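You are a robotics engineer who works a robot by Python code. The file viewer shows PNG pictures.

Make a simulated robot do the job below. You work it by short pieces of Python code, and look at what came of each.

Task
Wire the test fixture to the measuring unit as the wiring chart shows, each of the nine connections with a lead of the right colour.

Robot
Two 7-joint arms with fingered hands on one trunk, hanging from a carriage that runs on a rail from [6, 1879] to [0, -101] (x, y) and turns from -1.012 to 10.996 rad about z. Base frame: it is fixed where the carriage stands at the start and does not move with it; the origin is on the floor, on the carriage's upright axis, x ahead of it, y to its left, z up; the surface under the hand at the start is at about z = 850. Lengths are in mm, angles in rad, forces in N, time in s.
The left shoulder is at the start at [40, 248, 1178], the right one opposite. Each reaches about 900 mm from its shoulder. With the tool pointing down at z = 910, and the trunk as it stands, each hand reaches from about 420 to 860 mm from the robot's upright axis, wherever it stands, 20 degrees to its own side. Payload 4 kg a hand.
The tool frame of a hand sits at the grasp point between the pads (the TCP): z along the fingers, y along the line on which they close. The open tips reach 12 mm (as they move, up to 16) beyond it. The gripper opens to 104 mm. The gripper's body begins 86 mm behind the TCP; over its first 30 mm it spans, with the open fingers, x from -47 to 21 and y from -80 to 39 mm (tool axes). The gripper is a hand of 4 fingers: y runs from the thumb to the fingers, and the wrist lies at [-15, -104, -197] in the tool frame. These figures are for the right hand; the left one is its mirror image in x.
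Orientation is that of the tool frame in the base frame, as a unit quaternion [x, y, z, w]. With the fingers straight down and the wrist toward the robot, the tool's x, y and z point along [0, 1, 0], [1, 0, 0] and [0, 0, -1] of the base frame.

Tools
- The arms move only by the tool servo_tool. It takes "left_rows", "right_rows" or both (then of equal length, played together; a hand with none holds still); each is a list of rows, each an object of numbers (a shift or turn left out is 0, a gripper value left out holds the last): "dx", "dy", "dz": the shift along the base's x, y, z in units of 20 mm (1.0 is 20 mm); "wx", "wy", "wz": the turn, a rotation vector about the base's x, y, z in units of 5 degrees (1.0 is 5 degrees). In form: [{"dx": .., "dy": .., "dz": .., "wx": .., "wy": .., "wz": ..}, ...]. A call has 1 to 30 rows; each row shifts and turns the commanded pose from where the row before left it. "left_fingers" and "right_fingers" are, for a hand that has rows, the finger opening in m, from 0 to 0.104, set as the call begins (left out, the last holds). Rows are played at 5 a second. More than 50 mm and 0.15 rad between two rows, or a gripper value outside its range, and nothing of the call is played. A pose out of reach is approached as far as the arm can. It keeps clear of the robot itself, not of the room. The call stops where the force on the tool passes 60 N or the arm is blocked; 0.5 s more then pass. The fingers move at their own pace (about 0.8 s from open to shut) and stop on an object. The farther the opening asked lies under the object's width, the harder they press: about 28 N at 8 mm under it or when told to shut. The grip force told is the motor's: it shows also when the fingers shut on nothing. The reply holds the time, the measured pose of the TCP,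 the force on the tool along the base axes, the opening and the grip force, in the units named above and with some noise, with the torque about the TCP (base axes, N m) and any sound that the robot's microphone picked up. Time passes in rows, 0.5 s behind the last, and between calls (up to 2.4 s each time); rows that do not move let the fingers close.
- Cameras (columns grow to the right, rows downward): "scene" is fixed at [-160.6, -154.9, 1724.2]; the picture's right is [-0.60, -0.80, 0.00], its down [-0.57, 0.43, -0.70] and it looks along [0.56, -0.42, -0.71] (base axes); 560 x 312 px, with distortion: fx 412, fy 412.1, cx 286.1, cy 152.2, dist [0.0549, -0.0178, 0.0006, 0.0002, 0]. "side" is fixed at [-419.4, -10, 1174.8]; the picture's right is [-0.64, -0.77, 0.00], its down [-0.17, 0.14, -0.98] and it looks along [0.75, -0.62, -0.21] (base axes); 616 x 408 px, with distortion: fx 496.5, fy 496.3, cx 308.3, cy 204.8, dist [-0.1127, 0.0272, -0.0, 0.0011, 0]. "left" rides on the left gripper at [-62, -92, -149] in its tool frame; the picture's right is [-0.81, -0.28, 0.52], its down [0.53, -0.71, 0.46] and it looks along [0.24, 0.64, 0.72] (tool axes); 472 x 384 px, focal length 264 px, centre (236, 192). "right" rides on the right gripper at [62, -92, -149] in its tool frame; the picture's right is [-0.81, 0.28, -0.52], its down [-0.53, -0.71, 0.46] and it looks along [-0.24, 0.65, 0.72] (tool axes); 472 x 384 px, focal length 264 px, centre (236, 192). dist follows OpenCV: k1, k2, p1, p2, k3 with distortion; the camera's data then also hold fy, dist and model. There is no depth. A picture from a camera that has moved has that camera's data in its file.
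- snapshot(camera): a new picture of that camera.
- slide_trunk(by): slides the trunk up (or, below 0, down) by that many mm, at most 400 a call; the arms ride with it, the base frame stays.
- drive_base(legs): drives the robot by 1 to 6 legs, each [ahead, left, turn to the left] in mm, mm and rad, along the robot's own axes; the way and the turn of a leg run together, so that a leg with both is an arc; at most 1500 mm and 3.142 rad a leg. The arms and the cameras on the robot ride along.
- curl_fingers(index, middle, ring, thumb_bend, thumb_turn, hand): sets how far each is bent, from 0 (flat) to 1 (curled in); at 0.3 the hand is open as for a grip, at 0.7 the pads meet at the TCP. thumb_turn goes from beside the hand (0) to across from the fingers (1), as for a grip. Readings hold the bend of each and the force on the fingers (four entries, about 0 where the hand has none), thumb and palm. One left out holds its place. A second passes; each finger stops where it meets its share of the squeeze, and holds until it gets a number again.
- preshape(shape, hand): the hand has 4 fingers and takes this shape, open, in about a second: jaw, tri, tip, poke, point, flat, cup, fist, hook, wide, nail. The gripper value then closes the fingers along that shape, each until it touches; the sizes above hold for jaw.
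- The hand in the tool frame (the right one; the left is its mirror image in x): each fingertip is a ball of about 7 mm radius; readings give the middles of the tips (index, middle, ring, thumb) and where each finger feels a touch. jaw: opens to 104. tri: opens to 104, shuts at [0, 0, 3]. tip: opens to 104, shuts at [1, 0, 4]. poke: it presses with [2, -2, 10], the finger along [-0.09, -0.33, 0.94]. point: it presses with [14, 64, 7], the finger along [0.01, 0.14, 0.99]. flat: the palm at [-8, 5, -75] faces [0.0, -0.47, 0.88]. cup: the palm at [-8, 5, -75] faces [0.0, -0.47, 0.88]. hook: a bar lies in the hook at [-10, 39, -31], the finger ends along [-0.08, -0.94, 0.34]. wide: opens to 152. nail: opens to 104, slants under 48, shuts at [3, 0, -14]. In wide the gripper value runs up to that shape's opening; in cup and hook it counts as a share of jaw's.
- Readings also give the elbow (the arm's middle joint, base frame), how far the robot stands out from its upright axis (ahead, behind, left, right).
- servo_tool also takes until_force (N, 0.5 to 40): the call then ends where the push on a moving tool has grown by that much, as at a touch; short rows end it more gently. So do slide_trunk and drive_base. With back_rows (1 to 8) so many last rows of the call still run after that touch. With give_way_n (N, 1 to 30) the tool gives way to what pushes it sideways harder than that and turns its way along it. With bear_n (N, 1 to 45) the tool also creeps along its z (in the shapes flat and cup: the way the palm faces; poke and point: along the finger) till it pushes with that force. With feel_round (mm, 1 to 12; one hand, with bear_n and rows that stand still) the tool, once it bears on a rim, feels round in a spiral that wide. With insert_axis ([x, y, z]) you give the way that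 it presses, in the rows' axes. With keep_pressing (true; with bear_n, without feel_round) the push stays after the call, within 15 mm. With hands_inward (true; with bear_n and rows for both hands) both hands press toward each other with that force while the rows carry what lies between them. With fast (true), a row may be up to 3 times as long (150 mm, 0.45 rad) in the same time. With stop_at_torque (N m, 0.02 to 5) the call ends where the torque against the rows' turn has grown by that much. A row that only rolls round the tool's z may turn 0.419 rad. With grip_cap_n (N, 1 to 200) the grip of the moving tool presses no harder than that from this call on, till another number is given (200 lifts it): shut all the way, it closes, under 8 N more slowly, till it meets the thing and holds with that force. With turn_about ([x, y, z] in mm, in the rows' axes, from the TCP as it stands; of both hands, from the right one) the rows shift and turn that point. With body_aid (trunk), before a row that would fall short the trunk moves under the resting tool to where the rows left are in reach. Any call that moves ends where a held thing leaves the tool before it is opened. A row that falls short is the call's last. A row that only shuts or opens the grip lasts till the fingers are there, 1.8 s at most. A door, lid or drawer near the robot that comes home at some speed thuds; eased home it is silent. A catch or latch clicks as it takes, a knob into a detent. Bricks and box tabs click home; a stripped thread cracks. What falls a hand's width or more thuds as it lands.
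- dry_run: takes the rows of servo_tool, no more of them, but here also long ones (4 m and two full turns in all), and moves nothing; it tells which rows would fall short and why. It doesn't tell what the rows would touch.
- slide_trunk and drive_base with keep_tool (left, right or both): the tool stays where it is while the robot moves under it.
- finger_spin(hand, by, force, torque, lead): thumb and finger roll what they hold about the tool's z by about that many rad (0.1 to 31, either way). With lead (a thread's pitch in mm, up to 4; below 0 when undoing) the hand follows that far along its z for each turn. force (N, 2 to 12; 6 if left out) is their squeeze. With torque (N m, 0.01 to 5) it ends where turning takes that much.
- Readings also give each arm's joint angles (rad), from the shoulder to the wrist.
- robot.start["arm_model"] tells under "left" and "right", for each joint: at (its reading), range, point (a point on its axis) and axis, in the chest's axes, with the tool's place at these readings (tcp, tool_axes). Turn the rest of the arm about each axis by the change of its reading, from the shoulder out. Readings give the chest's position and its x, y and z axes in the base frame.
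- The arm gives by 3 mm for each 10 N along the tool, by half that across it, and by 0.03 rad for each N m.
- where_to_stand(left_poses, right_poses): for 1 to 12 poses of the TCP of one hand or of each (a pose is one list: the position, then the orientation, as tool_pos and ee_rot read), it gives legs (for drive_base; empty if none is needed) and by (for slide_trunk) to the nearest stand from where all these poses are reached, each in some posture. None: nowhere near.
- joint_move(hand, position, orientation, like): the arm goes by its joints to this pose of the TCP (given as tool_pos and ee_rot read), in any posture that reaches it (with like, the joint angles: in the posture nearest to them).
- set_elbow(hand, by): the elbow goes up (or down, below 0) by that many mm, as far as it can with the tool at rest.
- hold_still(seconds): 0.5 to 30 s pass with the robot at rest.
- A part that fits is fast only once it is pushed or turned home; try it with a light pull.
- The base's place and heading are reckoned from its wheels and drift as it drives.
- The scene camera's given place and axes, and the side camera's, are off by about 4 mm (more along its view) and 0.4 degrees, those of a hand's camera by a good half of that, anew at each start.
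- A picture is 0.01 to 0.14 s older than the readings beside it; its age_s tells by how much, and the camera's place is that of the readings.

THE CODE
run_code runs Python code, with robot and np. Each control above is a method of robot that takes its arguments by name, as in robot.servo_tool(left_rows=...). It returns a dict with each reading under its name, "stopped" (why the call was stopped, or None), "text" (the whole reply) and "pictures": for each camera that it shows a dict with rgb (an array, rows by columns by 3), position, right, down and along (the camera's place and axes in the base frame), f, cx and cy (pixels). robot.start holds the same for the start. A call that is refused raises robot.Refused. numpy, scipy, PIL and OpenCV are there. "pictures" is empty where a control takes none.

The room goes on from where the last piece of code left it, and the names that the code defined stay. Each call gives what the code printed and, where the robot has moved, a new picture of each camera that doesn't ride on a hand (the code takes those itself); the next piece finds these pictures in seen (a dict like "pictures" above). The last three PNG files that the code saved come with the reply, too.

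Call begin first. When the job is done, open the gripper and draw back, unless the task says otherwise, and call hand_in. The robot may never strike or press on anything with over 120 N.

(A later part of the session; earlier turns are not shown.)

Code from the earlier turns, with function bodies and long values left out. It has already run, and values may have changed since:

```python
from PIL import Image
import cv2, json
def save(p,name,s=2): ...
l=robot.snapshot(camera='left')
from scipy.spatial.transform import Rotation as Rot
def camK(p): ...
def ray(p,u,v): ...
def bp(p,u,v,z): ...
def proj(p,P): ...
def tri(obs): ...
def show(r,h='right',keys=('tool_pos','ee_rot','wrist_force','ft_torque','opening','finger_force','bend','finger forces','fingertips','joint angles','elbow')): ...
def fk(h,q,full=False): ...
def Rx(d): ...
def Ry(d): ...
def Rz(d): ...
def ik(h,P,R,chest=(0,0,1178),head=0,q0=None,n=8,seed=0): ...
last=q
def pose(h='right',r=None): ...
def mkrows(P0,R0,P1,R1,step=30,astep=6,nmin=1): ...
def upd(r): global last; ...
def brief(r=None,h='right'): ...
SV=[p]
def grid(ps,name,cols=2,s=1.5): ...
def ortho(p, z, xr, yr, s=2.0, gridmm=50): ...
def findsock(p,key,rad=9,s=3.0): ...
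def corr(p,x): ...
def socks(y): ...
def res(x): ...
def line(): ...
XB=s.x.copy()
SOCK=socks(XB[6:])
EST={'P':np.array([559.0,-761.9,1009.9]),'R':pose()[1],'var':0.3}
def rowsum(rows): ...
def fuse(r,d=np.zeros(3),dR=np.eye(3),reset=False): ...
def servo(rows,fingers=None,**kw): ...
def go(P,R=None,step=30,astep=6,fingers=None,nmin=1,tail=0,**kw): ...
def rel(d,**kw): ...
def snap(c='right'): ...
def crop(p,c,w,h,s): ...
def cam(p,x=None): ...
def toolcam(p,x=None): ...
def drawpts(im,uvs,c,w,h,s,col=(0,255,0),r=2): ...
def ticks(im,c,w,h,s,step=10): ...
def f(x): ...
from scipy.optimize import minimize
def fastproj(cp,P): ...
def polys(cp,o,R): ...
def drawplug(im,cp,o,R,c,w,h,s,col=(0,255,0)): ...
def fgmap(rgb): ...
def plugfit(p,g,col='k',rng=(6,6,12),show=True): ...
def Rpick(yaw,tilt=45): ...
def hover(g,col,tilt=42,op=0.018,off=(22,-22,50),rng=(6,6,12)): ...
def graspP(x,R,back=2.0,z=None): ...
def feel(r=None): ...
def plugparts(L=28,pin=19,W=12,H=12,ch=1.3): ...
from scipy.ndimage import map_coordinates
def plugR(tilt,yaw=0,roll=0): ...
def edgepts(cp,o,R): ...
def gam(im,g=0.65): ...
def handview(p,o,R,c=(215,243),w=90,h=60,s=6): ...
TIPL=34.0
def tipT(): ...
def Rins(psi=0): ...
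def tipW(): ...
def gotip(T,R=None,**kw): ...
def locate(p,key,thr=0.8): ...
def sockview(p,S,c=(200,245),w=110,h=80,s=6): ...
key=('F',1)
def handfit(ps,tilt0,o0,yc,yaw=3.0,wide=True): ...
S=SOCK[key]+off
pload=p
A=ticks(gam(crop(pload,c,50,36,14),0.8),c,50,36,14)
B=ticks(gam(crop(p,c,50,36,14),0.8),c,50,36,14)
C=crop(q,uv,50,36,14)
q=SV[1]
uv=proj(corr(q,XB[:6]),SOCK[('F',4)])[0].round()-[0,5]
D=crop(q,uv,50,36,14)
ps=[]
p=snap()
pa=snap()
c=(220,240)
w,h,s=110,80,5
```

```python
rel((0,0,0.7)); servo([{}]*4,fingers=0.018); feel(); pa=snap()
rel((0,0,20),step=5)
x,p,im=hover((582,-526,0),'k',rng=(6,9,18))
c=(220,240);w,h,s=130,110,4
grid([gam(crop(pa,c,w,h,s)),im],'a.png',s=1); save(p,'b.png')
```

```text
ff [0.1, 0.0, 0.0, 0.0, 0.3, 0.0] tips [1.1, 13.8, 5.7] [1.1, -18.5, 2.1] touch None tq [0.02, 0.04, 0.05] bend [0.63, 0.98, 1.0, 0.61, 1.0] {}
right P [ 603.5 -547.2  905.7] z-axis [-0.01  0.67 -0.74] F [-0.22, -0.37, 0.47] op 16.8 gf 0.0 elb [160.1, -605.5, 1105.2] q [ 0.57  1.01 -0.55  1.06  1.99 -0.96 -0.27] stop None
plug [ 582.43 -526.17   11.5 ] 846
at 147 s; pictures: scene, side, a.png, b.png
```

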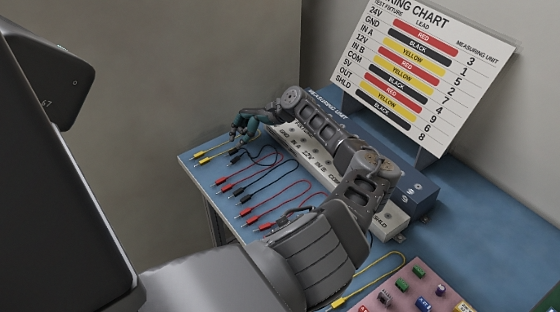

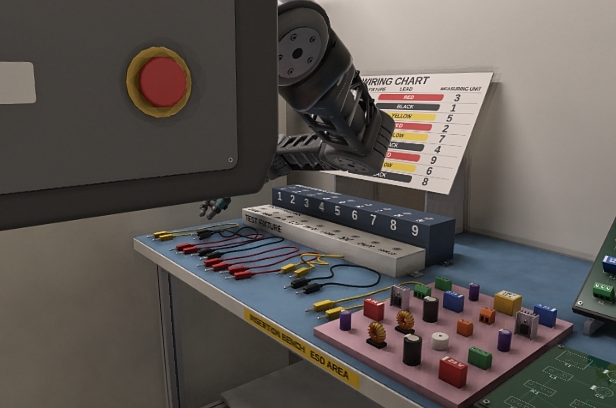

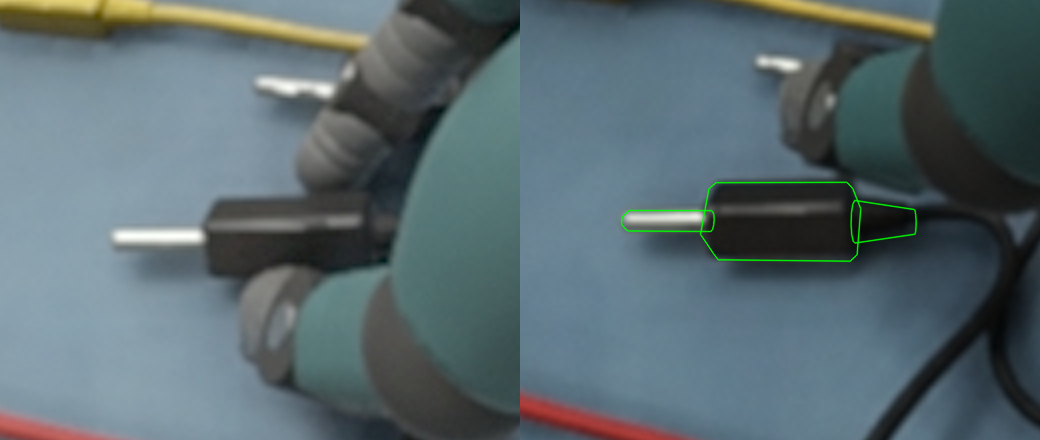

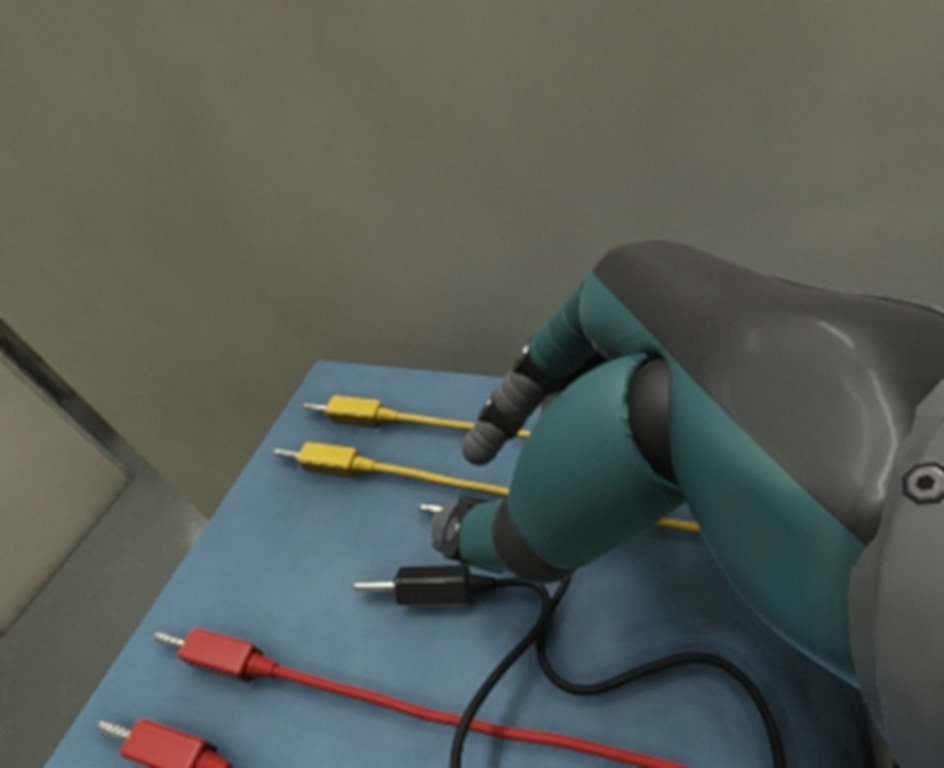

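```python
def grasp(x,tilt=42,back=1.0,cap=14,side=-0.5):
    R=Rpick(x[2],tilt); sd=Rz(x[2])@np.array([side,0,0])
    go(graspP(x,R,back,z=880)+sd,R,tail=1)
    go(graspP(x,R,back,z=867)+sd,R,tail=1)
    r=go(graspP(x,R,back,z=856)+sd,R,step=0.7,until_force=2); print('touch',EST['P'],last['right_wrist_force']); feel()
    pa=snap()
    servo([{}]*8,fingers=0.0,grip_cap_n=cap); print('grip',last['right_opening'],last['right_finger_force'],last['right_mean force']); feel()
    pb=snap(); return pa,pb
pa,pb=grasp(x)
rel((0,0,25),step=5,tail=2); feel(); pc=snap()
c=(220,243);w,h,s=90,60,6
grid([ticks(gam(crop(q,c,w,h,s),0.6),c,w,h,s) for q in (pa,pb,pc)],'a.png',s=1,cols=3)
```

```text
STOPPED stopped in row 11 (right hand): the force on the tool changed by as much as was asked; the commanded pose now lies on the row's line, as far along as the tool got
touch [ 582.9 -529.8  862.3] [-0.6, 0.2, 0.8]
  ff [0.0, 0.0, 0.0, 0.1, 0.7, 0.0] tips [-0.3, 16.9, 4.0] [-0.2, -16.1, 3.1] touch [None, None, None, [-6.2, -18.2, 10.6]] tq [0.03, 0.04, -0.01] bend [0.62, 0.93, 0.95, 0.62, 1.0] {}
grip 6.0 6.1 [-0.79, -0.06, 1.16]
  ff [5.8, 0.0, 0.0, 0.0, 7.0, 0.0] tips [0.9, 8.6, 4.6] [0.9, -12.4, 3.9] touch [[1.5, 5.4, 3.5], None, None, [0.0, -9.0, 5.8]] tq [0.0, 0.05, -0.02] bend [0.67, 1.0, 1.0, 0.67, 1.0] {}
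  ff [6.1, 0.1, 0.0, 0.0, 6.1, 0.0] tips [1.6, 10.3, 4.3] [-0.3, -12.4, 3.1] touch [[1.2, 5.1, 4.1], None, None, [0.2, -6.0, 3.8]] tq [0.01, -0.01, 0.0] bend [0.67, 1.0, 1.0, 0.67, 1.0] {}
at 155 s; pictures: scene, side, a.png
```

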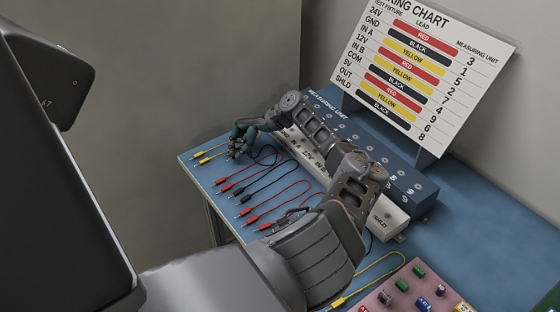

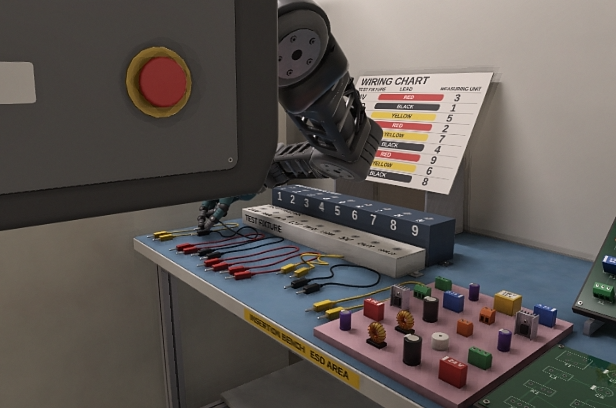

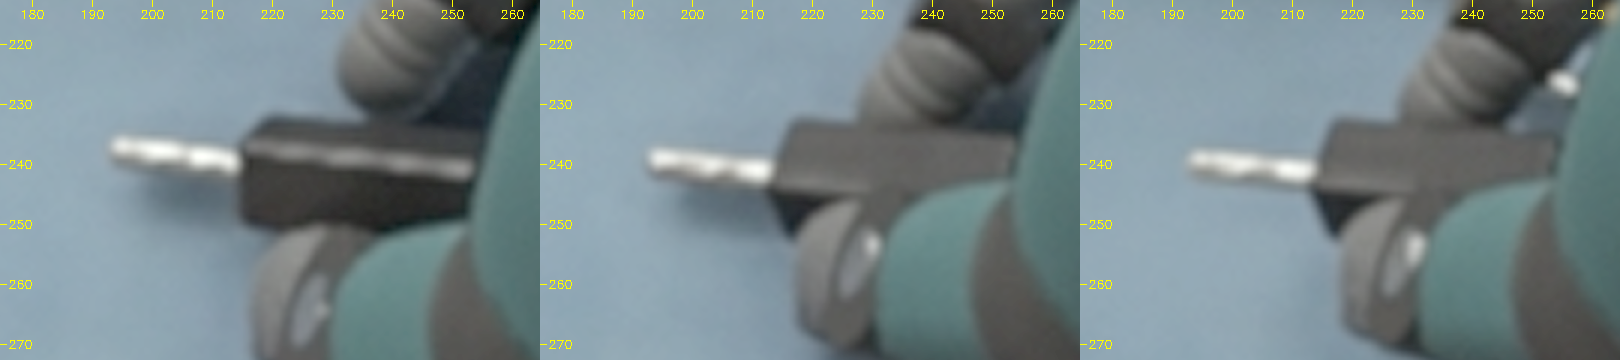

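```python
def grads(p):
    f=np.minimum(p['rgb'].astype(np.float32),200); f=np.sqrt(f+4)
    return [(cv2.Sobel(f[...,c],cv2.CV_32F,1,0)/8,cv2.Sobel(f[...,c],cv2.CV_32F,0,1)/8) for c in range(3)]
def escore(cp,o,R,Gs):
    E=edgepts(cp,o,R); t=0
    for G in Gs:
        g2=sum((map_coordinates(gx,[E[:,1],E[:,0]],order=1)*E[:,2]+map_coordinates(gy,[E[:,1],E[:,0]],order=1)*E[:,3])**2 for gx,gy in G)
        t+=(np.tanh(np.sqrt(g2)/2)*E[:,4]).sum()/E[:,4].sum()
    return t/len(Gs)
def planefit(ps,tilt,depth=5.7,x0=None,wide=True):
    "held plug, taken to lie as it did on the bench: free are axial place, side place and yaw"
    cp=toolcam(ps[0]); Gs=[grads(p) for p in ps]; B=Rpick(0,tilt).T
    def mk(x): return B@np.array([x[0],x[1],-depth]),plugR(tilt,x[2])
    sc=lambda x:-escore(cp,*mk(x),Gs)
    x0=np.array([-2,3.5,0.]) if x0 is None else np.array(x0)
    G=[x0+[a,b,t] for a in((-3,-1.5,0,1.5,3) if wide else(-1,0,1)) for b in((-4,-2,0,2,4) if wide else (-1,0,1)) for t in((-12,-9,-6,-3,0,3,6,9,12) if wide else (-3,0,3))]
    best=None
    for x in sorted(G,key=sc)[:3]:
        r=minimize(sc,x,method='Nelder-Mead',options=dict(initial_simplex=np.vstack([x,x+np.diag([.7,.7,2])]),xatol=.05,fatol=1e-4))
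        if best is None or r.fun<best.fun: best=r
    o,R=mk(best.x); print('  planefit',best.x,'score',round(-best.fun,3),'tip',o+TIPL*R[:,1]); return o,R,best.x
HO,HR,HX=planefit([pb,pc],42)
grid([handview(q,HO,HR) for q in(pb,pc)],'a.png',s=1)
L0=l['pictures']['left']; print('wall',bp(L0,333,270,0),bp(L0,450,212,0))
CAML=np.array([[-0.81,-0.2755,0.5176],[0.5331,-0.7137,0.4543],[0.2443,0.644,0.725]]); CAMLP=np.array([-62,-92,-149.])
def leftpose(C,al,roll=0):
    al=np.array(al,float); al/=np.linalg.norm(al); rt=np.cross(al,[0,0,1.]); rt/=np.linalg.norm(rt); dn=np.cross(al,rt)
    W=np.array([rt,dn,al]); W=Rz(roll)@W; R=Rot.from_matrix(W.T@CAML).as_matrix(); return np.array(C,float)-R@CAMLP,R
PL,RL=leftpose((470,-260,1010),(0.5,-0.85,-0.12)); print(PL,RL,PL+RL@[15,-104,-197])
for o in ik('left',PL,RL,chest=last['chest position'],n=3): print(o)
P0,R0=pose('left'); print(robot.dry_run(left_rows=mkrows(P0,R0,PL+[0,0,150],RL)+mkrows(PL+[0,0,150],RL,PL,RL))['text'])
```

```text
planefit [-0.36  3.05  3.43] score 0.618 tip [23.67 -2.4  28.98]
wall [778.79  21.73   0.  ] [ 771.89 -522.87    0.  ]
[ 558.32 -413.22  953.14] [[ 0.79  0.61 -0.11]
 [ 0.26 -0.49 -0.84]
 [-0.56  0.63 -0.54]] [ 528.69 -194.27  985.26]
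(np.float64(0.02170282928591035), 0.19711348439912577, array([ 1.04, -0.2 , -1.48,  0.7 ,  0.04,  0.4 ,  1.58]), array([ 309.69,   61.7 , 1091.63]))
(np.float64(0.030635581229700178), 0.1709854439661081, array([ 1.23, -0.23, -1.94,  0.7 , -2.27, -0.48, -1.93]), array([ 327.26,   55.48, 1132.97]))
(np.float64(0.021710563314966378), 0.1971055292637789, array([ 1.04, -0.2 , -1.48,  0.7 ,  0.04,  0.4 ,  1.58]), array([ 309.68,   61.7 , 1091.62]))
every row is in reach
left fingertips at the last pose, as now bent (base frame): [[588.0, -445.0, 991.0], [602.0, -442.0, 982.0], [616.0, -435.0, 975.0], [522.0, -386.0, 915.0]]
at 155 s; pictures: scene, side, a.png
```

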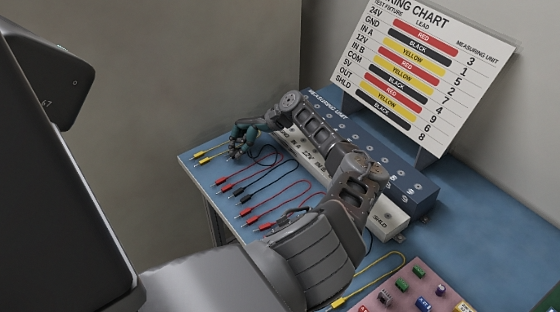

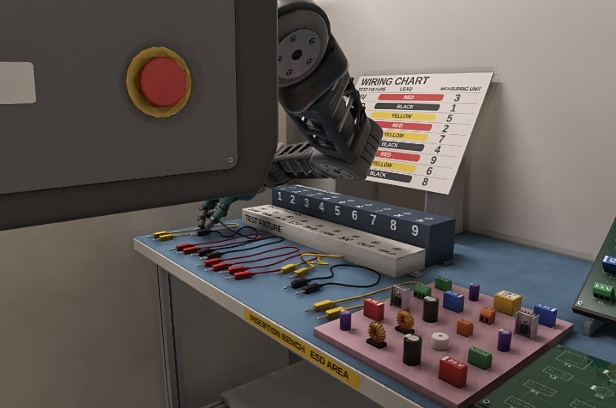

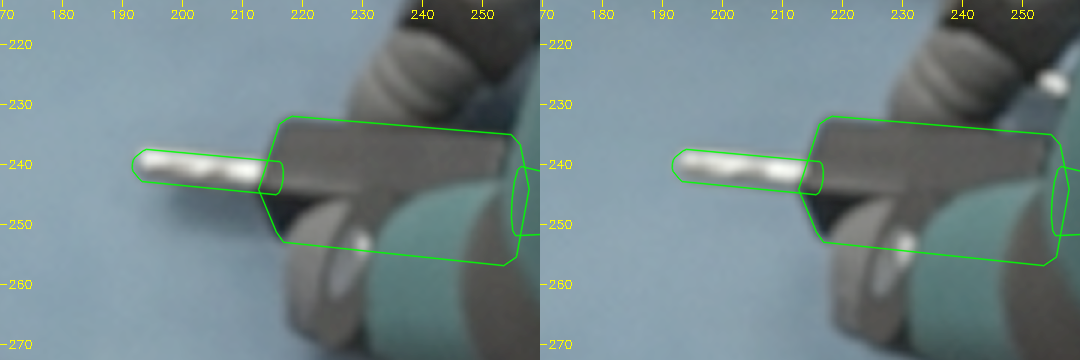

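```python
go((570,-580,960),Rpick(0,0),step=20,astep=5); go((560,-650,975),Rins(),step=20,astep=5)
gotip(SOCK[key]+[0,0,35],Rins()); gotip(SOCK[key]+[0,0,12],Rins(),tail=2); brief(); feel()
upd(robot.preshape(shape='fist',hand='left'))
def goleft(P,R,step=30,astep=6):
    P0,R0=pose('left'); rows=mkrows(P0,R0,P,R,step,astep)
    while rows:
        r=upd(robot.servo_tool(left_rows=rows[:30])); rows=rows[30:]
        if r['stopped']: print('STOPPED',r['stopped']); break
    brief(h='left')
PL,RL=leftpose((470,-230,1000),(0.5,-0.85,-0.08))
goleft(PL+[-60,100,130],RL); goleft(PL,RL)
upd(robot.hold_still(seconds=1)); brief()
pl=snap('left'); save(pl,'a.png'); p=snap()
```

```text
right P [ 560.3 -707.9  939.2] z-axis [ 0.04 -0.75 -0.66] F [0.29, -0.16, -0.44] op 6.1 gf 6.4 elb [117.0, -646.4, 1167.9] q [ 0.6   1.31 -0.89  1.68  0.21 -1.01  0.52] stop None
  ff [6.2, 0.0, 0.0, 0.1, 6.2, 0.1] tips [1.6, 10.3, 4.3] [0.3, -13.0, 2.8] touch [[0.9, 5.2, 4.3], None, None, [1.7, -6.5, 4.3]] tq [0.02, 0.04, -0.01] bend [0.67, 1.0, 1.0, 0.67, 1.0] {}
left P [ 499.5 -284.3 1080.3] z-axis [-0.1  -0.85 -0.52] F [1.0, -0.9, 0.2] op 0.0 gf 0.0 elb [334.0, 256.5, 1153.4] q [ 1.26  0.41 -1.58  1.65  0.96  0.09  0.89] stop None
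left P [ 559.4 -384.6  949.6] z-axis [-0.1  -0.86 -0.51] F [-0.7, 0.1, 0.4] op 0.0 gf 0.0 elb [331.0, 90.9, 1116.6] q [ 1.19 -0.12 -1.84  0.81  0.8   0.49  1.15] stop None
right P [ 560.2 -707.6  939.1] z-axis [ 0.04 -0.75 -0.66] F [0.05, 0.16, 0.1] op 6.6 gf 6.5 elb [114.5, -647.5, 1168.0] q [ 0.58  1.31 -0.87  1.68  0.21 -1.02  0.51] stop None
at 171 s; pictures: scene, side, a.png
```

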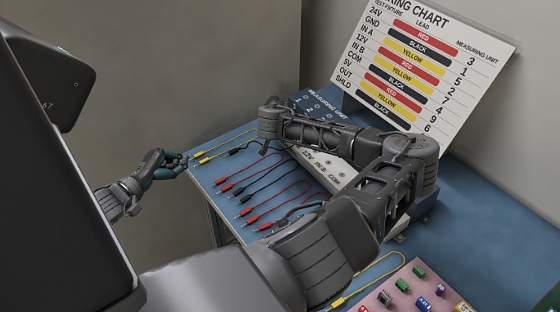

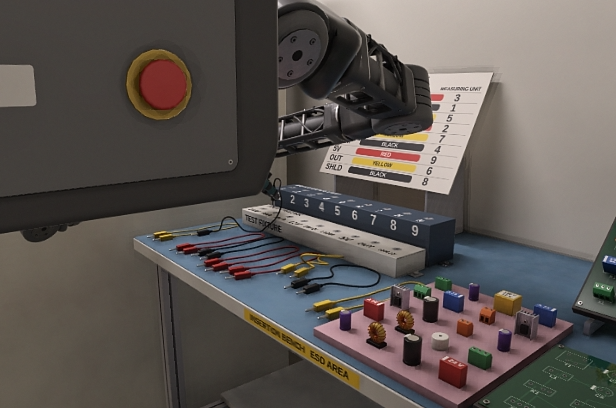

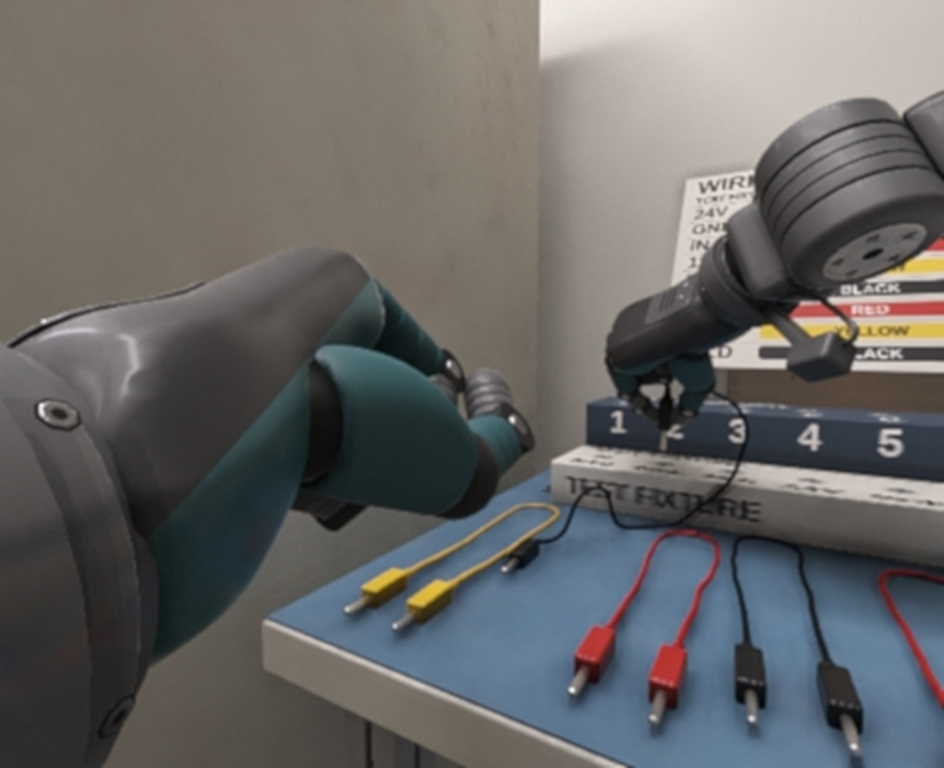

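```python
off,ob=locate(p,key); S=SOCK[key]+off; print(S,tipW()-S)
def leftview(pl,S,w=50,h=50,s=9):
    c=proj(pl,S+[0,0,20])[0].round(); im=gam(crop(pl,c,w,h,s),0.7)
    return ticks(im,c,w,h,s)
V=[sockview(p,S,w=80,h=75,c=(205,243)),leftview(pl,S)]
gotip(S+[0,0,3],tail=2)
for dz in (1,0,-1,-2,-3,-4,-5):
    gotip(S+[0,0,dz],tail=4); print(dz,last['right_tool_pos'],last['right_mean force'],last['right_finger_force'],end=''); feel()
    if last['right_mean force'][2]>1.0: break
p=snap(); pl=snap('left'); c=(205,243)
V+=[ticks(gam(crop(p,c,80,75,6),0.7),c,80,75,6),leftview(pl,S)]
grid(V,'a.png',s=1,cols=2)
```

```text
socks [('F0', 0.97, [-2.2, -0.3]), ('F1', 0.95, [-1.8, -0.1]), ('M2', 0.83, [-0.8, 2.2])]
  offset [-0.66 -1.9  -1.   -0.03  0.06  0.16]
[ 558.78 -716.2   889.75] [ 0.85  2.06 12.81]
1 [559.6, -709.5, 927.4] [0.13, 0.38, -0.03] 6.2  ff [5.9, 0.1, 0.1, 0.0, 5.9, 0.0] tips [0.9, 10.3, 4.0] [2.2, -12.8, 3.0] touch [[2.4, 4.9, 4.3], None, None, [2.2, -6.8, 4.1]] tq [0.01, 0.02, -0.02] bend [0.67, 1.0, 1.0, 0.67, 1.0] {}
0 [559.6, -709.6, 927.5] [0.23, 0.12, -0.01] 6.4  ff [5.8, 0.0, 0.0, 0.0, 5.8, 0.1] tips [0.9, 10.3, 4.0] [2.2, -12.8, 3.0] touch [[1.3, 4.5, 3.3], None, None, [1.5, -7.6, 3.5]] tq [0.02, 0.02, 0.02] bend [0.67, 1.0, 1.0, 0.67, 1.0] {}
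-1 [558.2, -709.8, 926.5] [0.08, -0.1, -0.01] 6.2  ff [6.0, 0.0, 0.0, 0.1, 5.9, 0.1] tips [0.9, 10.3, 4.0] [2.2, -12.8, 3.0] touch [[2.0, 5.3, 3.8], None, None, [1.9, -6.6, 4.0]] tq [-0.02, 0.04, -0.01] bend [0.67, 1.0, 1.0, 0.67, 1.0] {}
-2 [558.6, -709.9, 925.2] [0.1, -0.11, 0.92] 5.8  ff [6.0, 0.1, 0.1, 0.1, 6.0, 0.1] tips [0.9, 10.3, 4.0] [2.2, -12.8, 3.0] touch [[2.6, 4.8, 4.0], None, None, [1.5, -7.0, 3.8]] tq [0.03, -0.01, -0.01] bend [0.67, 1.0, 1.0, 0.67, 1.0] {}
-3 [559.8, -710.4, 923.4] [-0.02, 0.55, 2.16] 12.6  ff [9.0, 0.1, 0.1, 0.1, 9.0, 0.0] tips [1.4, 9.0, 4.3] [0.6, -13.8, 3.1] touch [[1.2, 4.4, 4.4], None, None, [1.2, -8.0, 3.2]] tq [-0.02, 0.05, 0.01] bend [0.68, 1.0, 1.0, 0.67, 1.0] {}
at 177 s; pictures: scene, side, a.png
```

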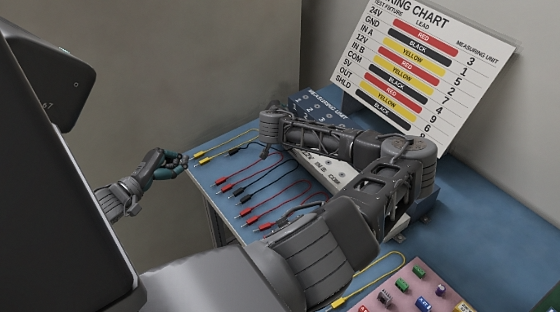

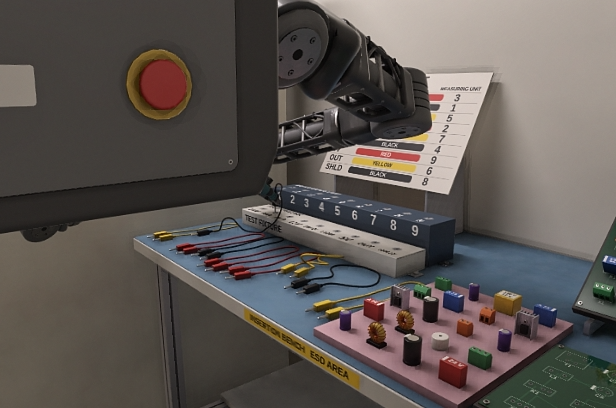

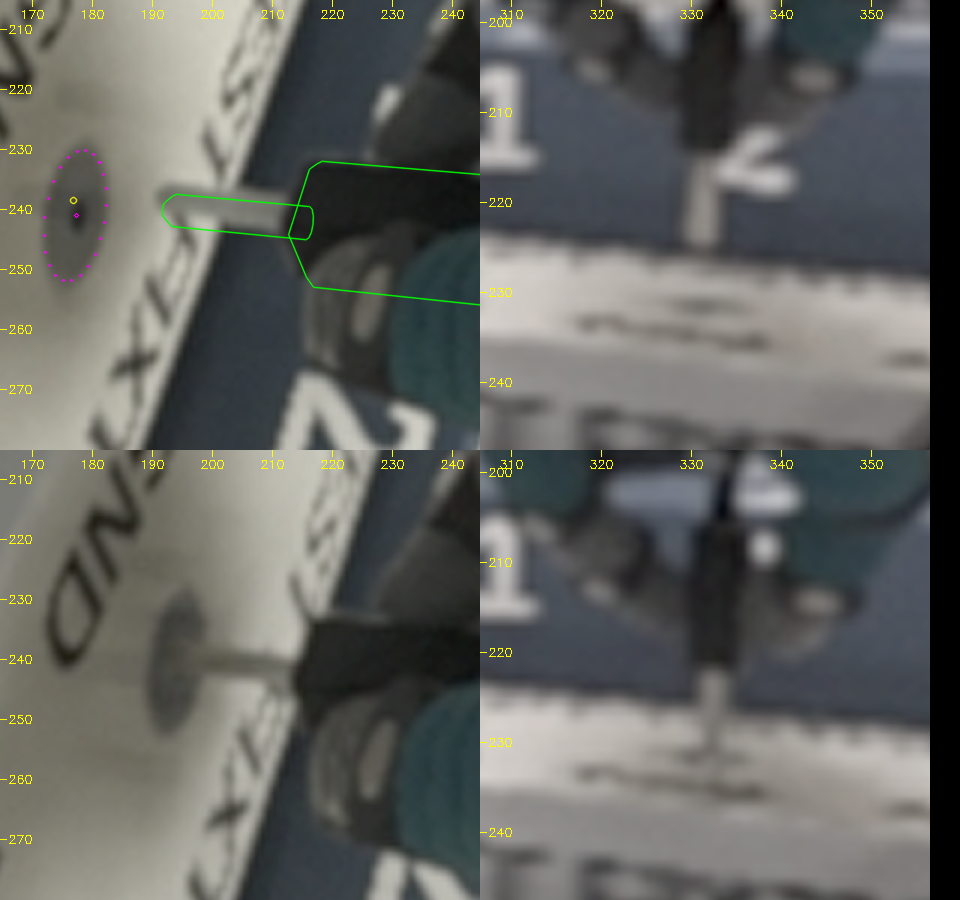

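```python
z0=EST['P'].copy()
r=servo([{}]*5,fingers=0.0,grip_cap_n=200,bear_n=22,feel_round=3,insert_axis=[0,0,-1]); brief(); feel(); print(EST['P']-z0)
print(r['text'][r['text'].find('chest axes'):])
p=snap(); pl=snap('left'); c=(205,243)
grid([ticks(gam(crop(p,c,80,75,6),0.7),c,80,75,6),leftview(pl,S)],'a.png',s=1,cols=2)
```

```text
right P [ 562.6 -705.3  898.5] z-axis [-0.   -0.76 -0.65] F [0.25, 0.53, 6.66] op 0.0 gf 27.8 elb [128.1, -633.4, 1137.9] q [ 0.55  1.21 -0.87  1.59  0.13 -1.04  0.53] stop stopped in row 5 (right hand): the held thing left the tool; the commanded pose is now the measured one
  ff [0.4, 0.0, 0.1, 0.0, 1.3, 0.1] tips [6.4, -20.2, -8.6] [-7.7, 11.6, -3.9] touch [None, None, None, [-1.3, 6.5, -8.7]] tq [0.01, 0.03, 0.01] bend [0.78, 0.94, 1.0, 0.74, 1.0] {}
[  3.59   5.08 -25.3 ]
chest axes: [[1.0, -0.0001, 0.0001], [0.0001, 1.0, -0.0002], [-0.0001, 0.0002, 1.0]]
stopped in row 5 (right hand): the held thing left the tool; the commanded pose is now the measured one
at 196 s; pictures: scene, side, a.png
```

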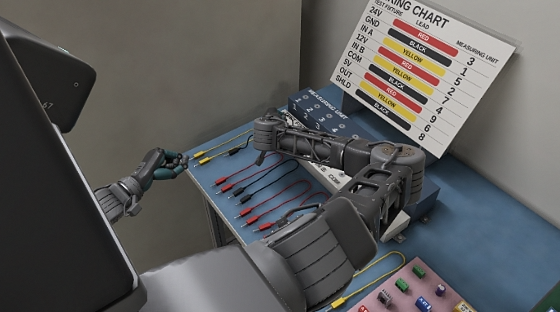

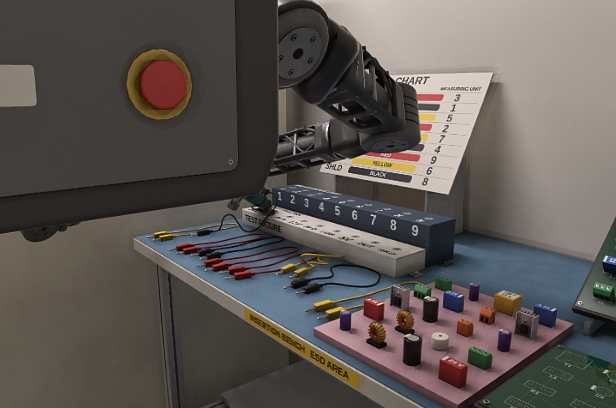

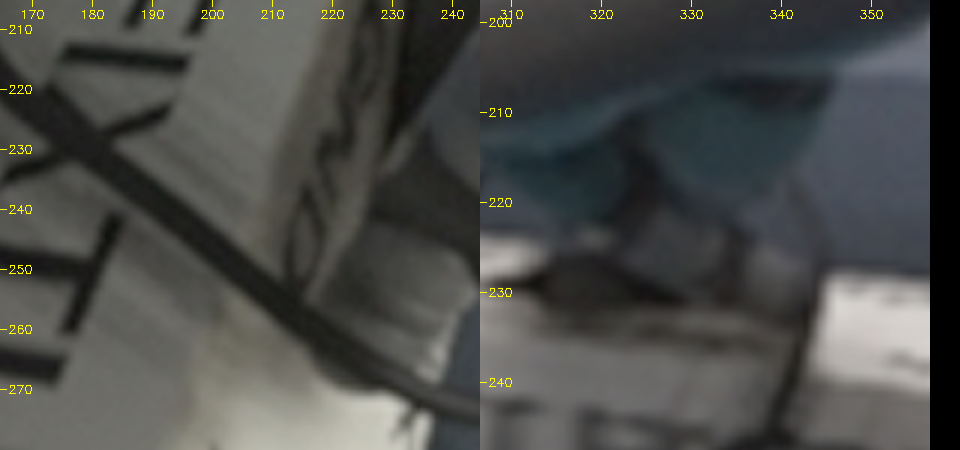

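```python
rel((0,3,12),step=3); brief(); feel()
servo([{}]*5,fingers=0.03); feel()
rel((0,20,50),step=10,tail=2); brief(); feel()
p=snap(); pl=snap('left'); grid([p,pl],'a.png',s=2)
```

```text
right P [ 563.3 -701.3  910.9] z-axis [ 0.   -0.76 -0.65] F [-0.3, 0.0, 0.0] op 0.0 gf 28.0 elb [128.2, -633.8, 1143.7] q [ 0.56  1.22 -0.86  1.61  0.15 -1.06  0.51] stop None
  ff [0.0, 0.1, 0.1, 0.0, 0.0, 0.0] tips [3.6, -6.9, 0.3] [-7.4, 1.3, 0.1] touch None tq [0.02, -0.02, 0.01] bend [0.73, 0.94, 0.98, 0.7, 1.0] {}
  ff [0.0, 0.0, 0.2, 0.1, 0.1, 0.1] tips [0.2, 21.8, 3.9] [-0.4, -22.9, 2.9] touch None tq [0.03, 0.01, -0.01] bend [0.58, 0.93, 0.95, 0.59, 1.0] {}
right P [ 561.5 -682.8  959.6] z-axis [-0.   -0.76 -0.65] F [0.0, 0.02, 0.77] op 27.3 gf 0.1 elb [126.1, -642.8, 1158.8] q [ 0.6   1.26 -0.82  1.73  0.22 -1.16  0.45] stop None
  ff [0.0, 0.0, 0.1, 0.0, 0.0, 0.0] tips [0.2, 21.8, 3.9] [-0.4, -22.9, 2.9] touch None tq [-0.01, 0.02, -0.01] bend [0.58, 0.93, 0.95, 0.59, 1.0] {}
at 204 s; pictures: scene, side, a.png
```

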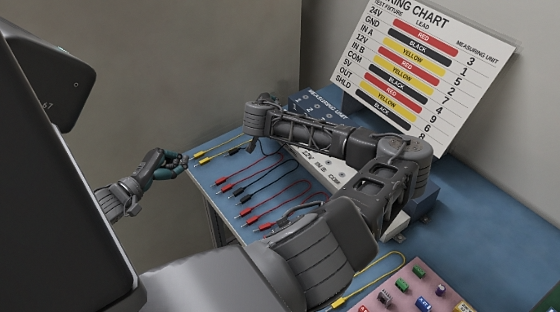

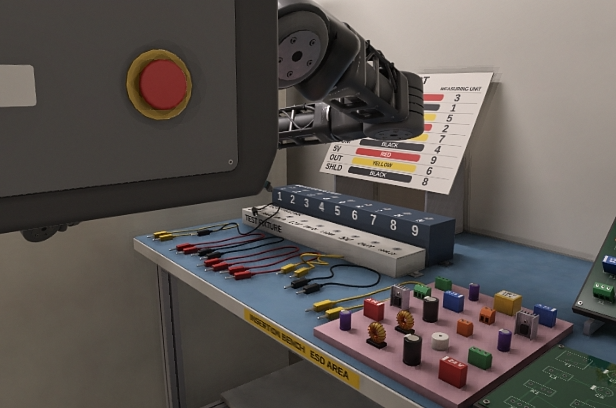

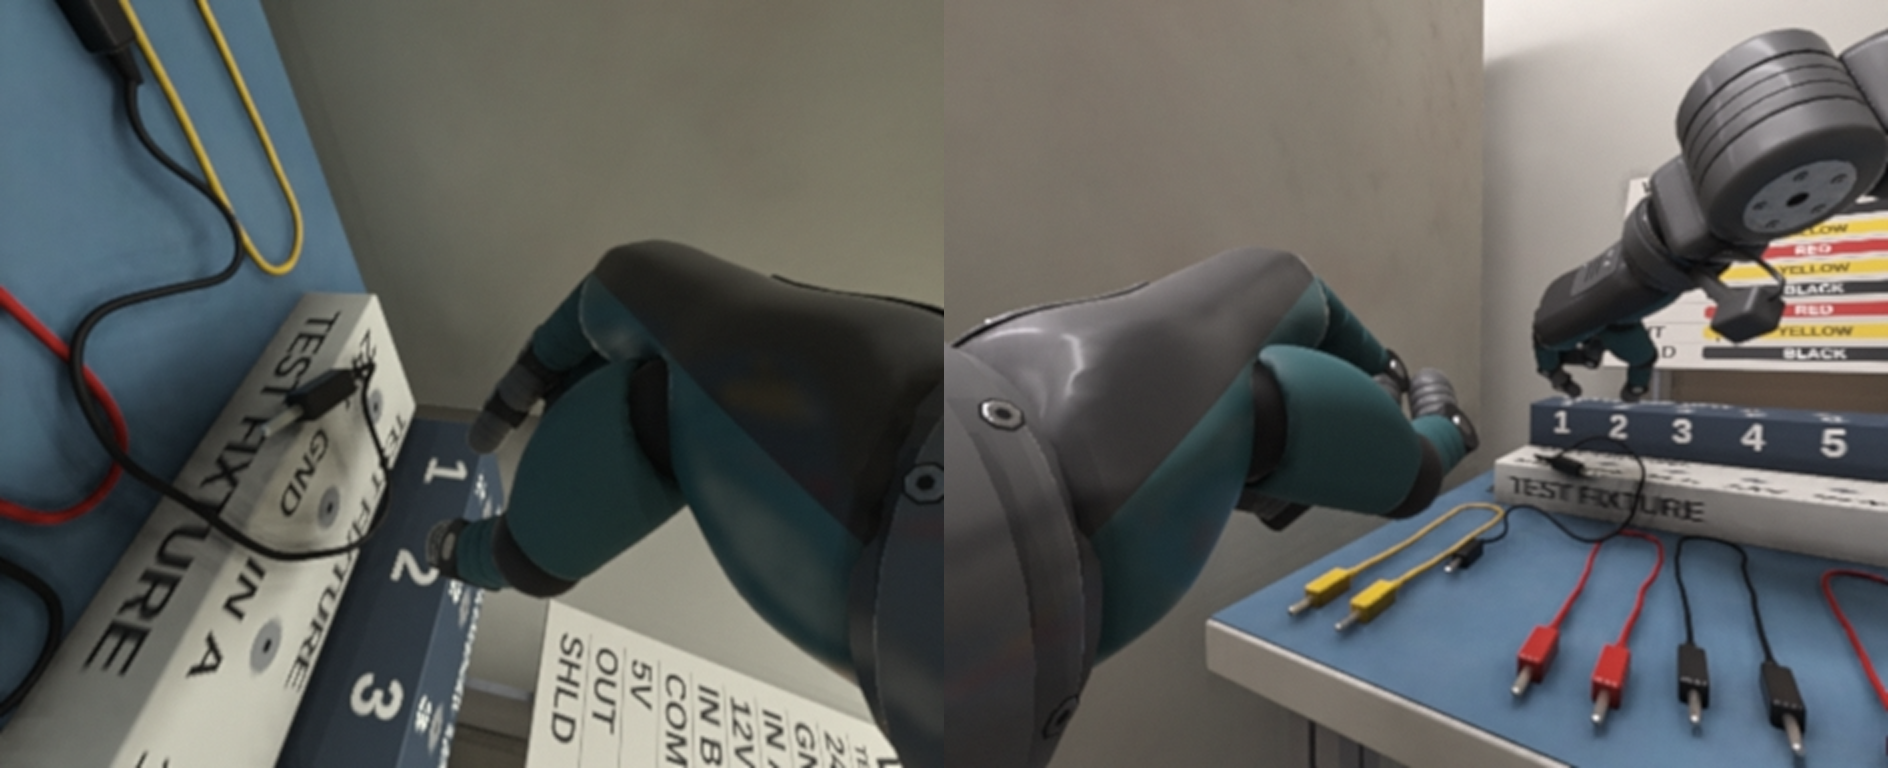

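```python
A=crop(pl,(345,335),150,80,8)
Image.fromarray(A).save('a.png')
PLp,RLp=leftpose((440,-140,1040),(0.45,-0.85,-0.1)); goleft(PLp,RLp)
go((590,-690,1000),Rpick(0,-20)); go((610,-715,965),Rpick(0,0),tail=3); brief()
p=snap(); save(p,'b.png')
```

```text
left P [ 521.8 -295.1  988.2] z-axis [-0.14 -0.84 -0.53] F [-0.4, 0.1, 0.6] op 0.0 gf 0.1 elb [343.3, 215.9, 1136.3] q [ 1.25  0.27 -1.76  1.37  0.76  0.33  1.1 ] stop None
right P [ 610.2 -714.8  965.8] z-axis [ 0. -0. -1.] F [0.22, 0.05, -0.11] op 27.3 gf 0.0 elb [166.5, -622.0, 1154.9] q [ 0.8   1.12 -0.61  1.06  1.35 -1.   -0.27] stop None
at 208 s; pictures: scene, side, a.png, b.png
```

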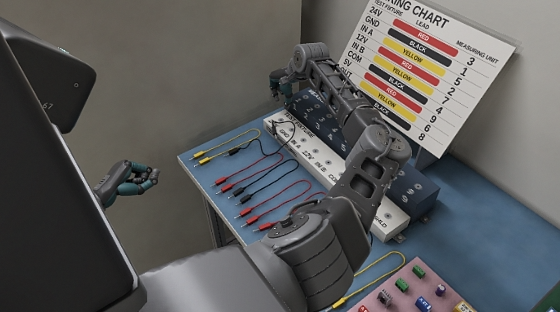

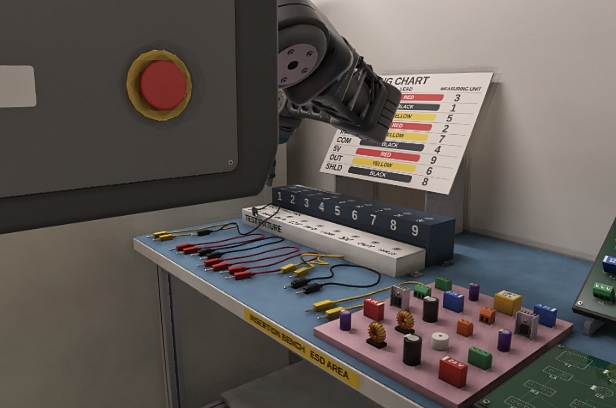

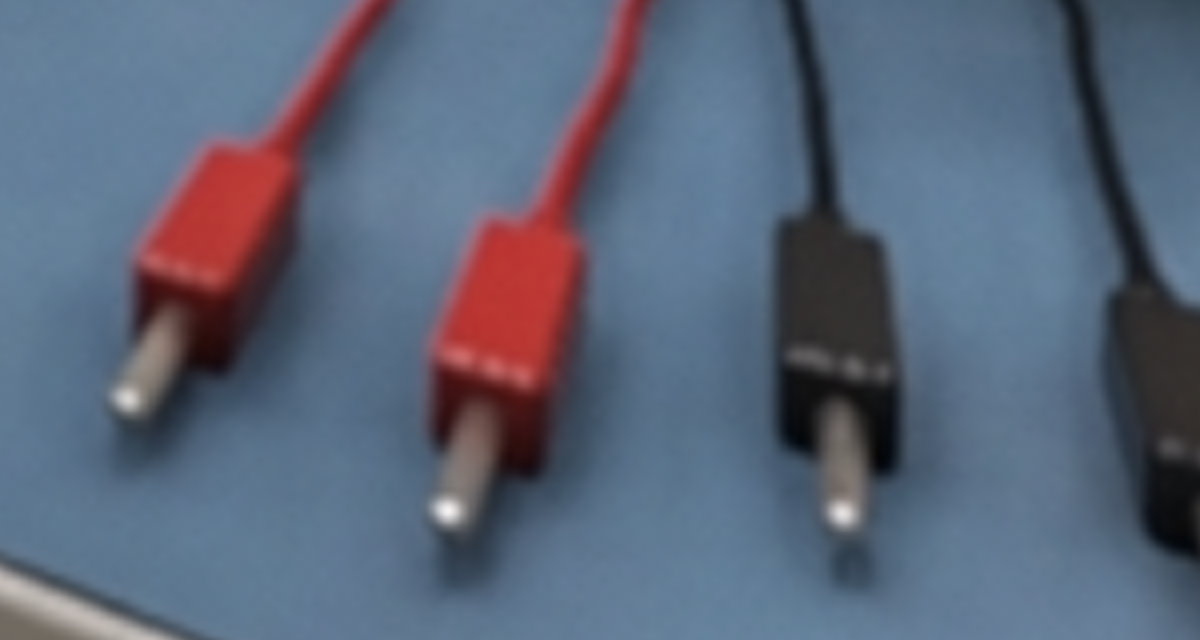

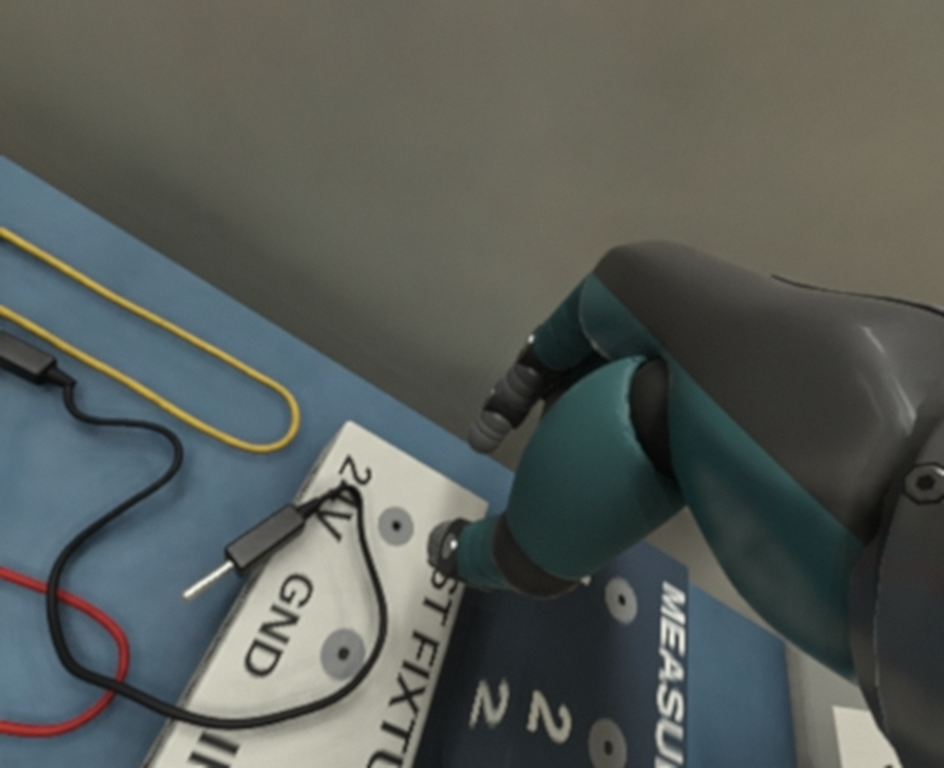

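```python
go((560,-620,1000),Rpick(0,10)); go((420,-520,960),Rpick(0,42),fingers=0.018); brief()
x,p,im=hover((378,-454,0),'r')
pa,pb=grasp(x,cap=11)
rel((0,0,25),step=5,tail=2); feel(); pc=snap()
HO,HR,HX=planefit([pb,pc],42)
grid([im,handview(pb,HO,HR),handview(pc,HO,HR)],'a.png',s=1,cols=3)
```

```text
right P [ 419.8 -519.8  958.2] z-axis [ 0.    0.67 -0.74] F [0.6, 0.1, 0.3] op 17.2 gf 0.0 elb [18.2, -660.9, 1288.3] q [ 0.67  1.8  -1.24  1.87  2.88 -0.52 -0.67] stop None
right P [ 401.9 -476.7  906.1] z-axis [-0.    0.67 -0.74] F [-0.13, 0.17, -0.11] op 17.2 gf 0.0 elb [23.0, -664.3, 1259.3] q [ 0.89  1.74 -1.55  1.95  2.88 -0.37 -0.77] stop None
plug [ 375.47 -450.13   -0.48] 980
STOPPED stopped in row 11 (right hand): the force on the tool changed by as much as was asked; the commanded pose now lies on the row's line, as far along as the tool got
touch [ 376.4 -453.7  862. ] [-0.7, 0.9, 0.9]
  ff [0.1, 0.0, 0.1, 0.0, 1.0, 0.0] tips [0.1, 15.3, 4.6] [0.9, -17.1, 3.3] touch [None, None, None, [-3.0, -21.8, 7.0]] tq [-0.01, 0.03, -0.02] bend [0.62, 0.93, 0.95, 0.63, 1.0] {}
grip 7.9 4.5 [-0.29, -0.16, 0.8]
  ff [4.7, 0.1, 0.0, 0.0, 5.1, 0.0] tips [1.0, 10.6, 4.4] [0.2, -11.5, 3.2] touch [[1.4, 6.1, 4.4], None, None, [-0.3, -6.7, 4.2]] tq [-0.01, -0.02, -0.02] bend [0.67, 0.99, 1.0, 0.66, 1.0] {}
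  ff [4.6, 0.0, 0.0, 0.0, 4.6, 0.1] tips [1.0, 10.6, 4.4] [0.1, -13.0, 3.1] touch [[1.1, 5.2, 3.9], None, None, [1.4, -7.2, 3.6]] tq [-0.02, 0.02, -0.03] bend [0.67, 0.99, 1.0, 0.66, 1.0] {}
  planefit [-1.61  2.93  2.9 ] score 0.673 tip [23.6  -3.33 28.92]
at 220 s; pictures: scene, side, a.png
```

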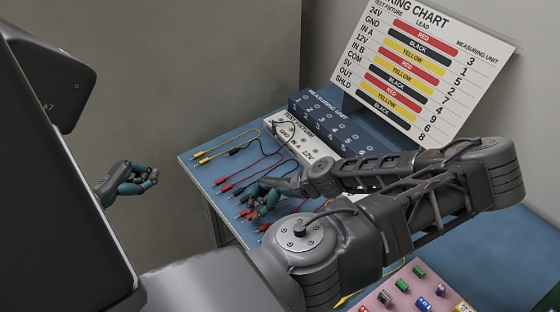

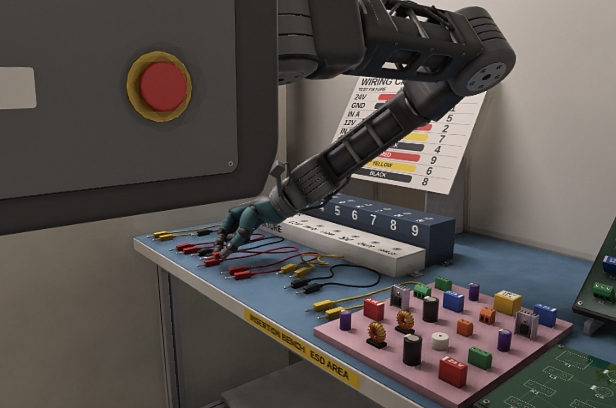

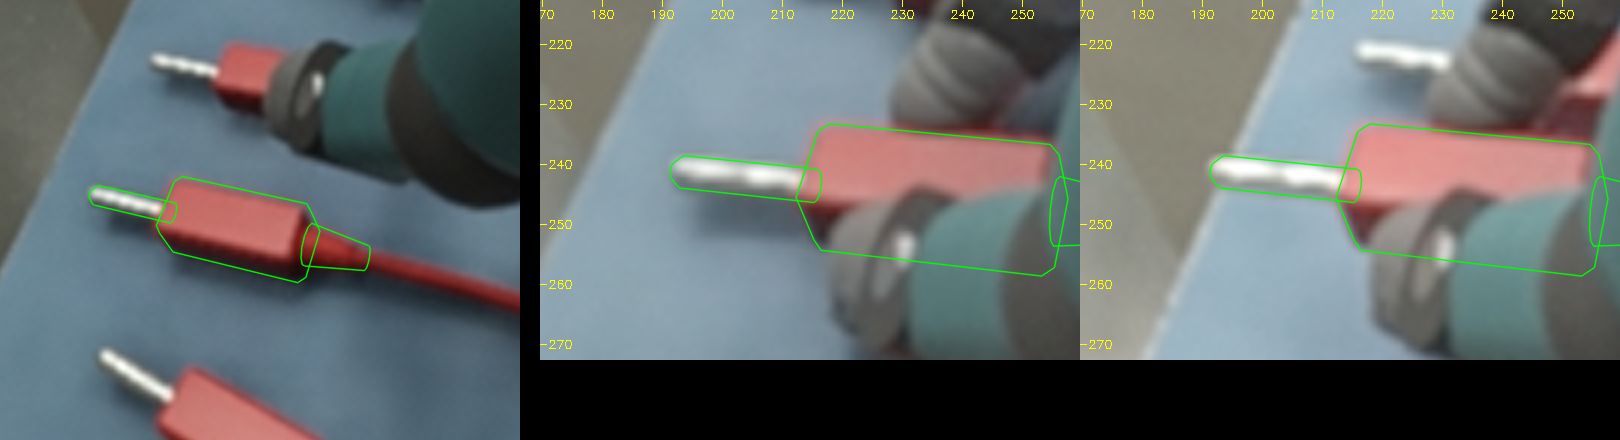

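```python
key=('F',3)
go((400,-560,960),Rpick(0,0),step=20,astep=5); brief(); go((445,-660,975),Rins(),step=20,astep=5); brief()
gotip(SOCK[key]+[0,0,35],Rins()); gotip(SOCK[key]+[0,0,12],Rins(),tail=2); brief(); feel()
PL,RL=leftpose((465,-262,1020),(0.36,-0.9,-0.15)); goleft(PL,RL)
upd(robot.hold_still(seconds=1)); feel()
pl=snap('left'); p=snap()
off,ob=locate(p,key); S=SOCK[key]+off; print(S,tipW()-S)
grid([sockview(p,S,w=80,h=75,c=(205,243)),leftview(pl,S)],'a.png',s=1); save(pl,'b.png')
```

```text
right P [ 396.4 -559.   959.6] z-axis [-0.  0. -1.] F [-0.5, -0.2, -0.1] op 7.9 gf 5.4 elb [-13.6, -652.9, 1311.9] q [ 0.79  1.93 -1.21  2.22  1.14 -0.54  0.64] stop None
right P [ 444.6 -659.9  975.8] z-axis [ 0.03 -0.74 -0.67] F [0.0, -1.0, -0.6] op 7.9 gf 5.2 elb [43.8, -663.1, 1255.6] q [ 0.73  1.68 -1.17  2.17  0.24 -1.16  0.77] stop None
right P [ 448.3 -708.7  939.9] z-axis [ 0.03 -0.74 -0.67] F [-0.15, -0.02, -0.19] op 7.9 gf 5.3 elb [45.9, -664.1, 1255.0] q [ 0.68  1.68 -1.21  2.02  0.16 -1.    0.84] stop None
  ff [4.7, 0.1, 0.1, 0.0, 4.7, 0.1] tips [1.0, 10.6, 4.4] [0.4, -13.1, 3.0] touch [[0.3, 4.9, 3.8], None, None, [1.7, -7.8, 2.8]] tq [0.0, -0.04, 0.0] bend [0.67, 1.0, 1.0, 0.66, 1.0] {}
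left P [ 528.4 -426.4  958.6] z-axis [-0.24 -0.79 -0.56] F [-0.6, -0.4, -0.1] op 0.0 gf 0.0 elb [326.1, 47.3, 1136.7] q [ 1.24 -0.26 -1.9   0.67  0.53  0.54  1.51] stop None
  ff [4.6, 0.1, 0.0, 0.0, 4.6, 0.1] tips [1.0, 10.6, 4.4] [0.4, -13.1, 3.0] touch [[0.9, 4.8, 3.5], None, None, [1.7, -6.3, 3.3]] tq [0.04, 0.03, -0.01] bend [0.67, 1.0, 1.0, 0.66, 1.0] {}
  socks [('F3', 0.91, [-2.8, 2.8]), ('F4', 0.81, [-0.7, 2.8]), ('M4', 0.88, [-0.8, 7.8])]
  offset [ 0.2  -1.86 -2.92 -0.23  0.17  0.14]
[ 447.49 -715.86  887.84] [-0.35  1.76 14.96]
at 231 s; pictures: scene, side, a.png, b.png
```

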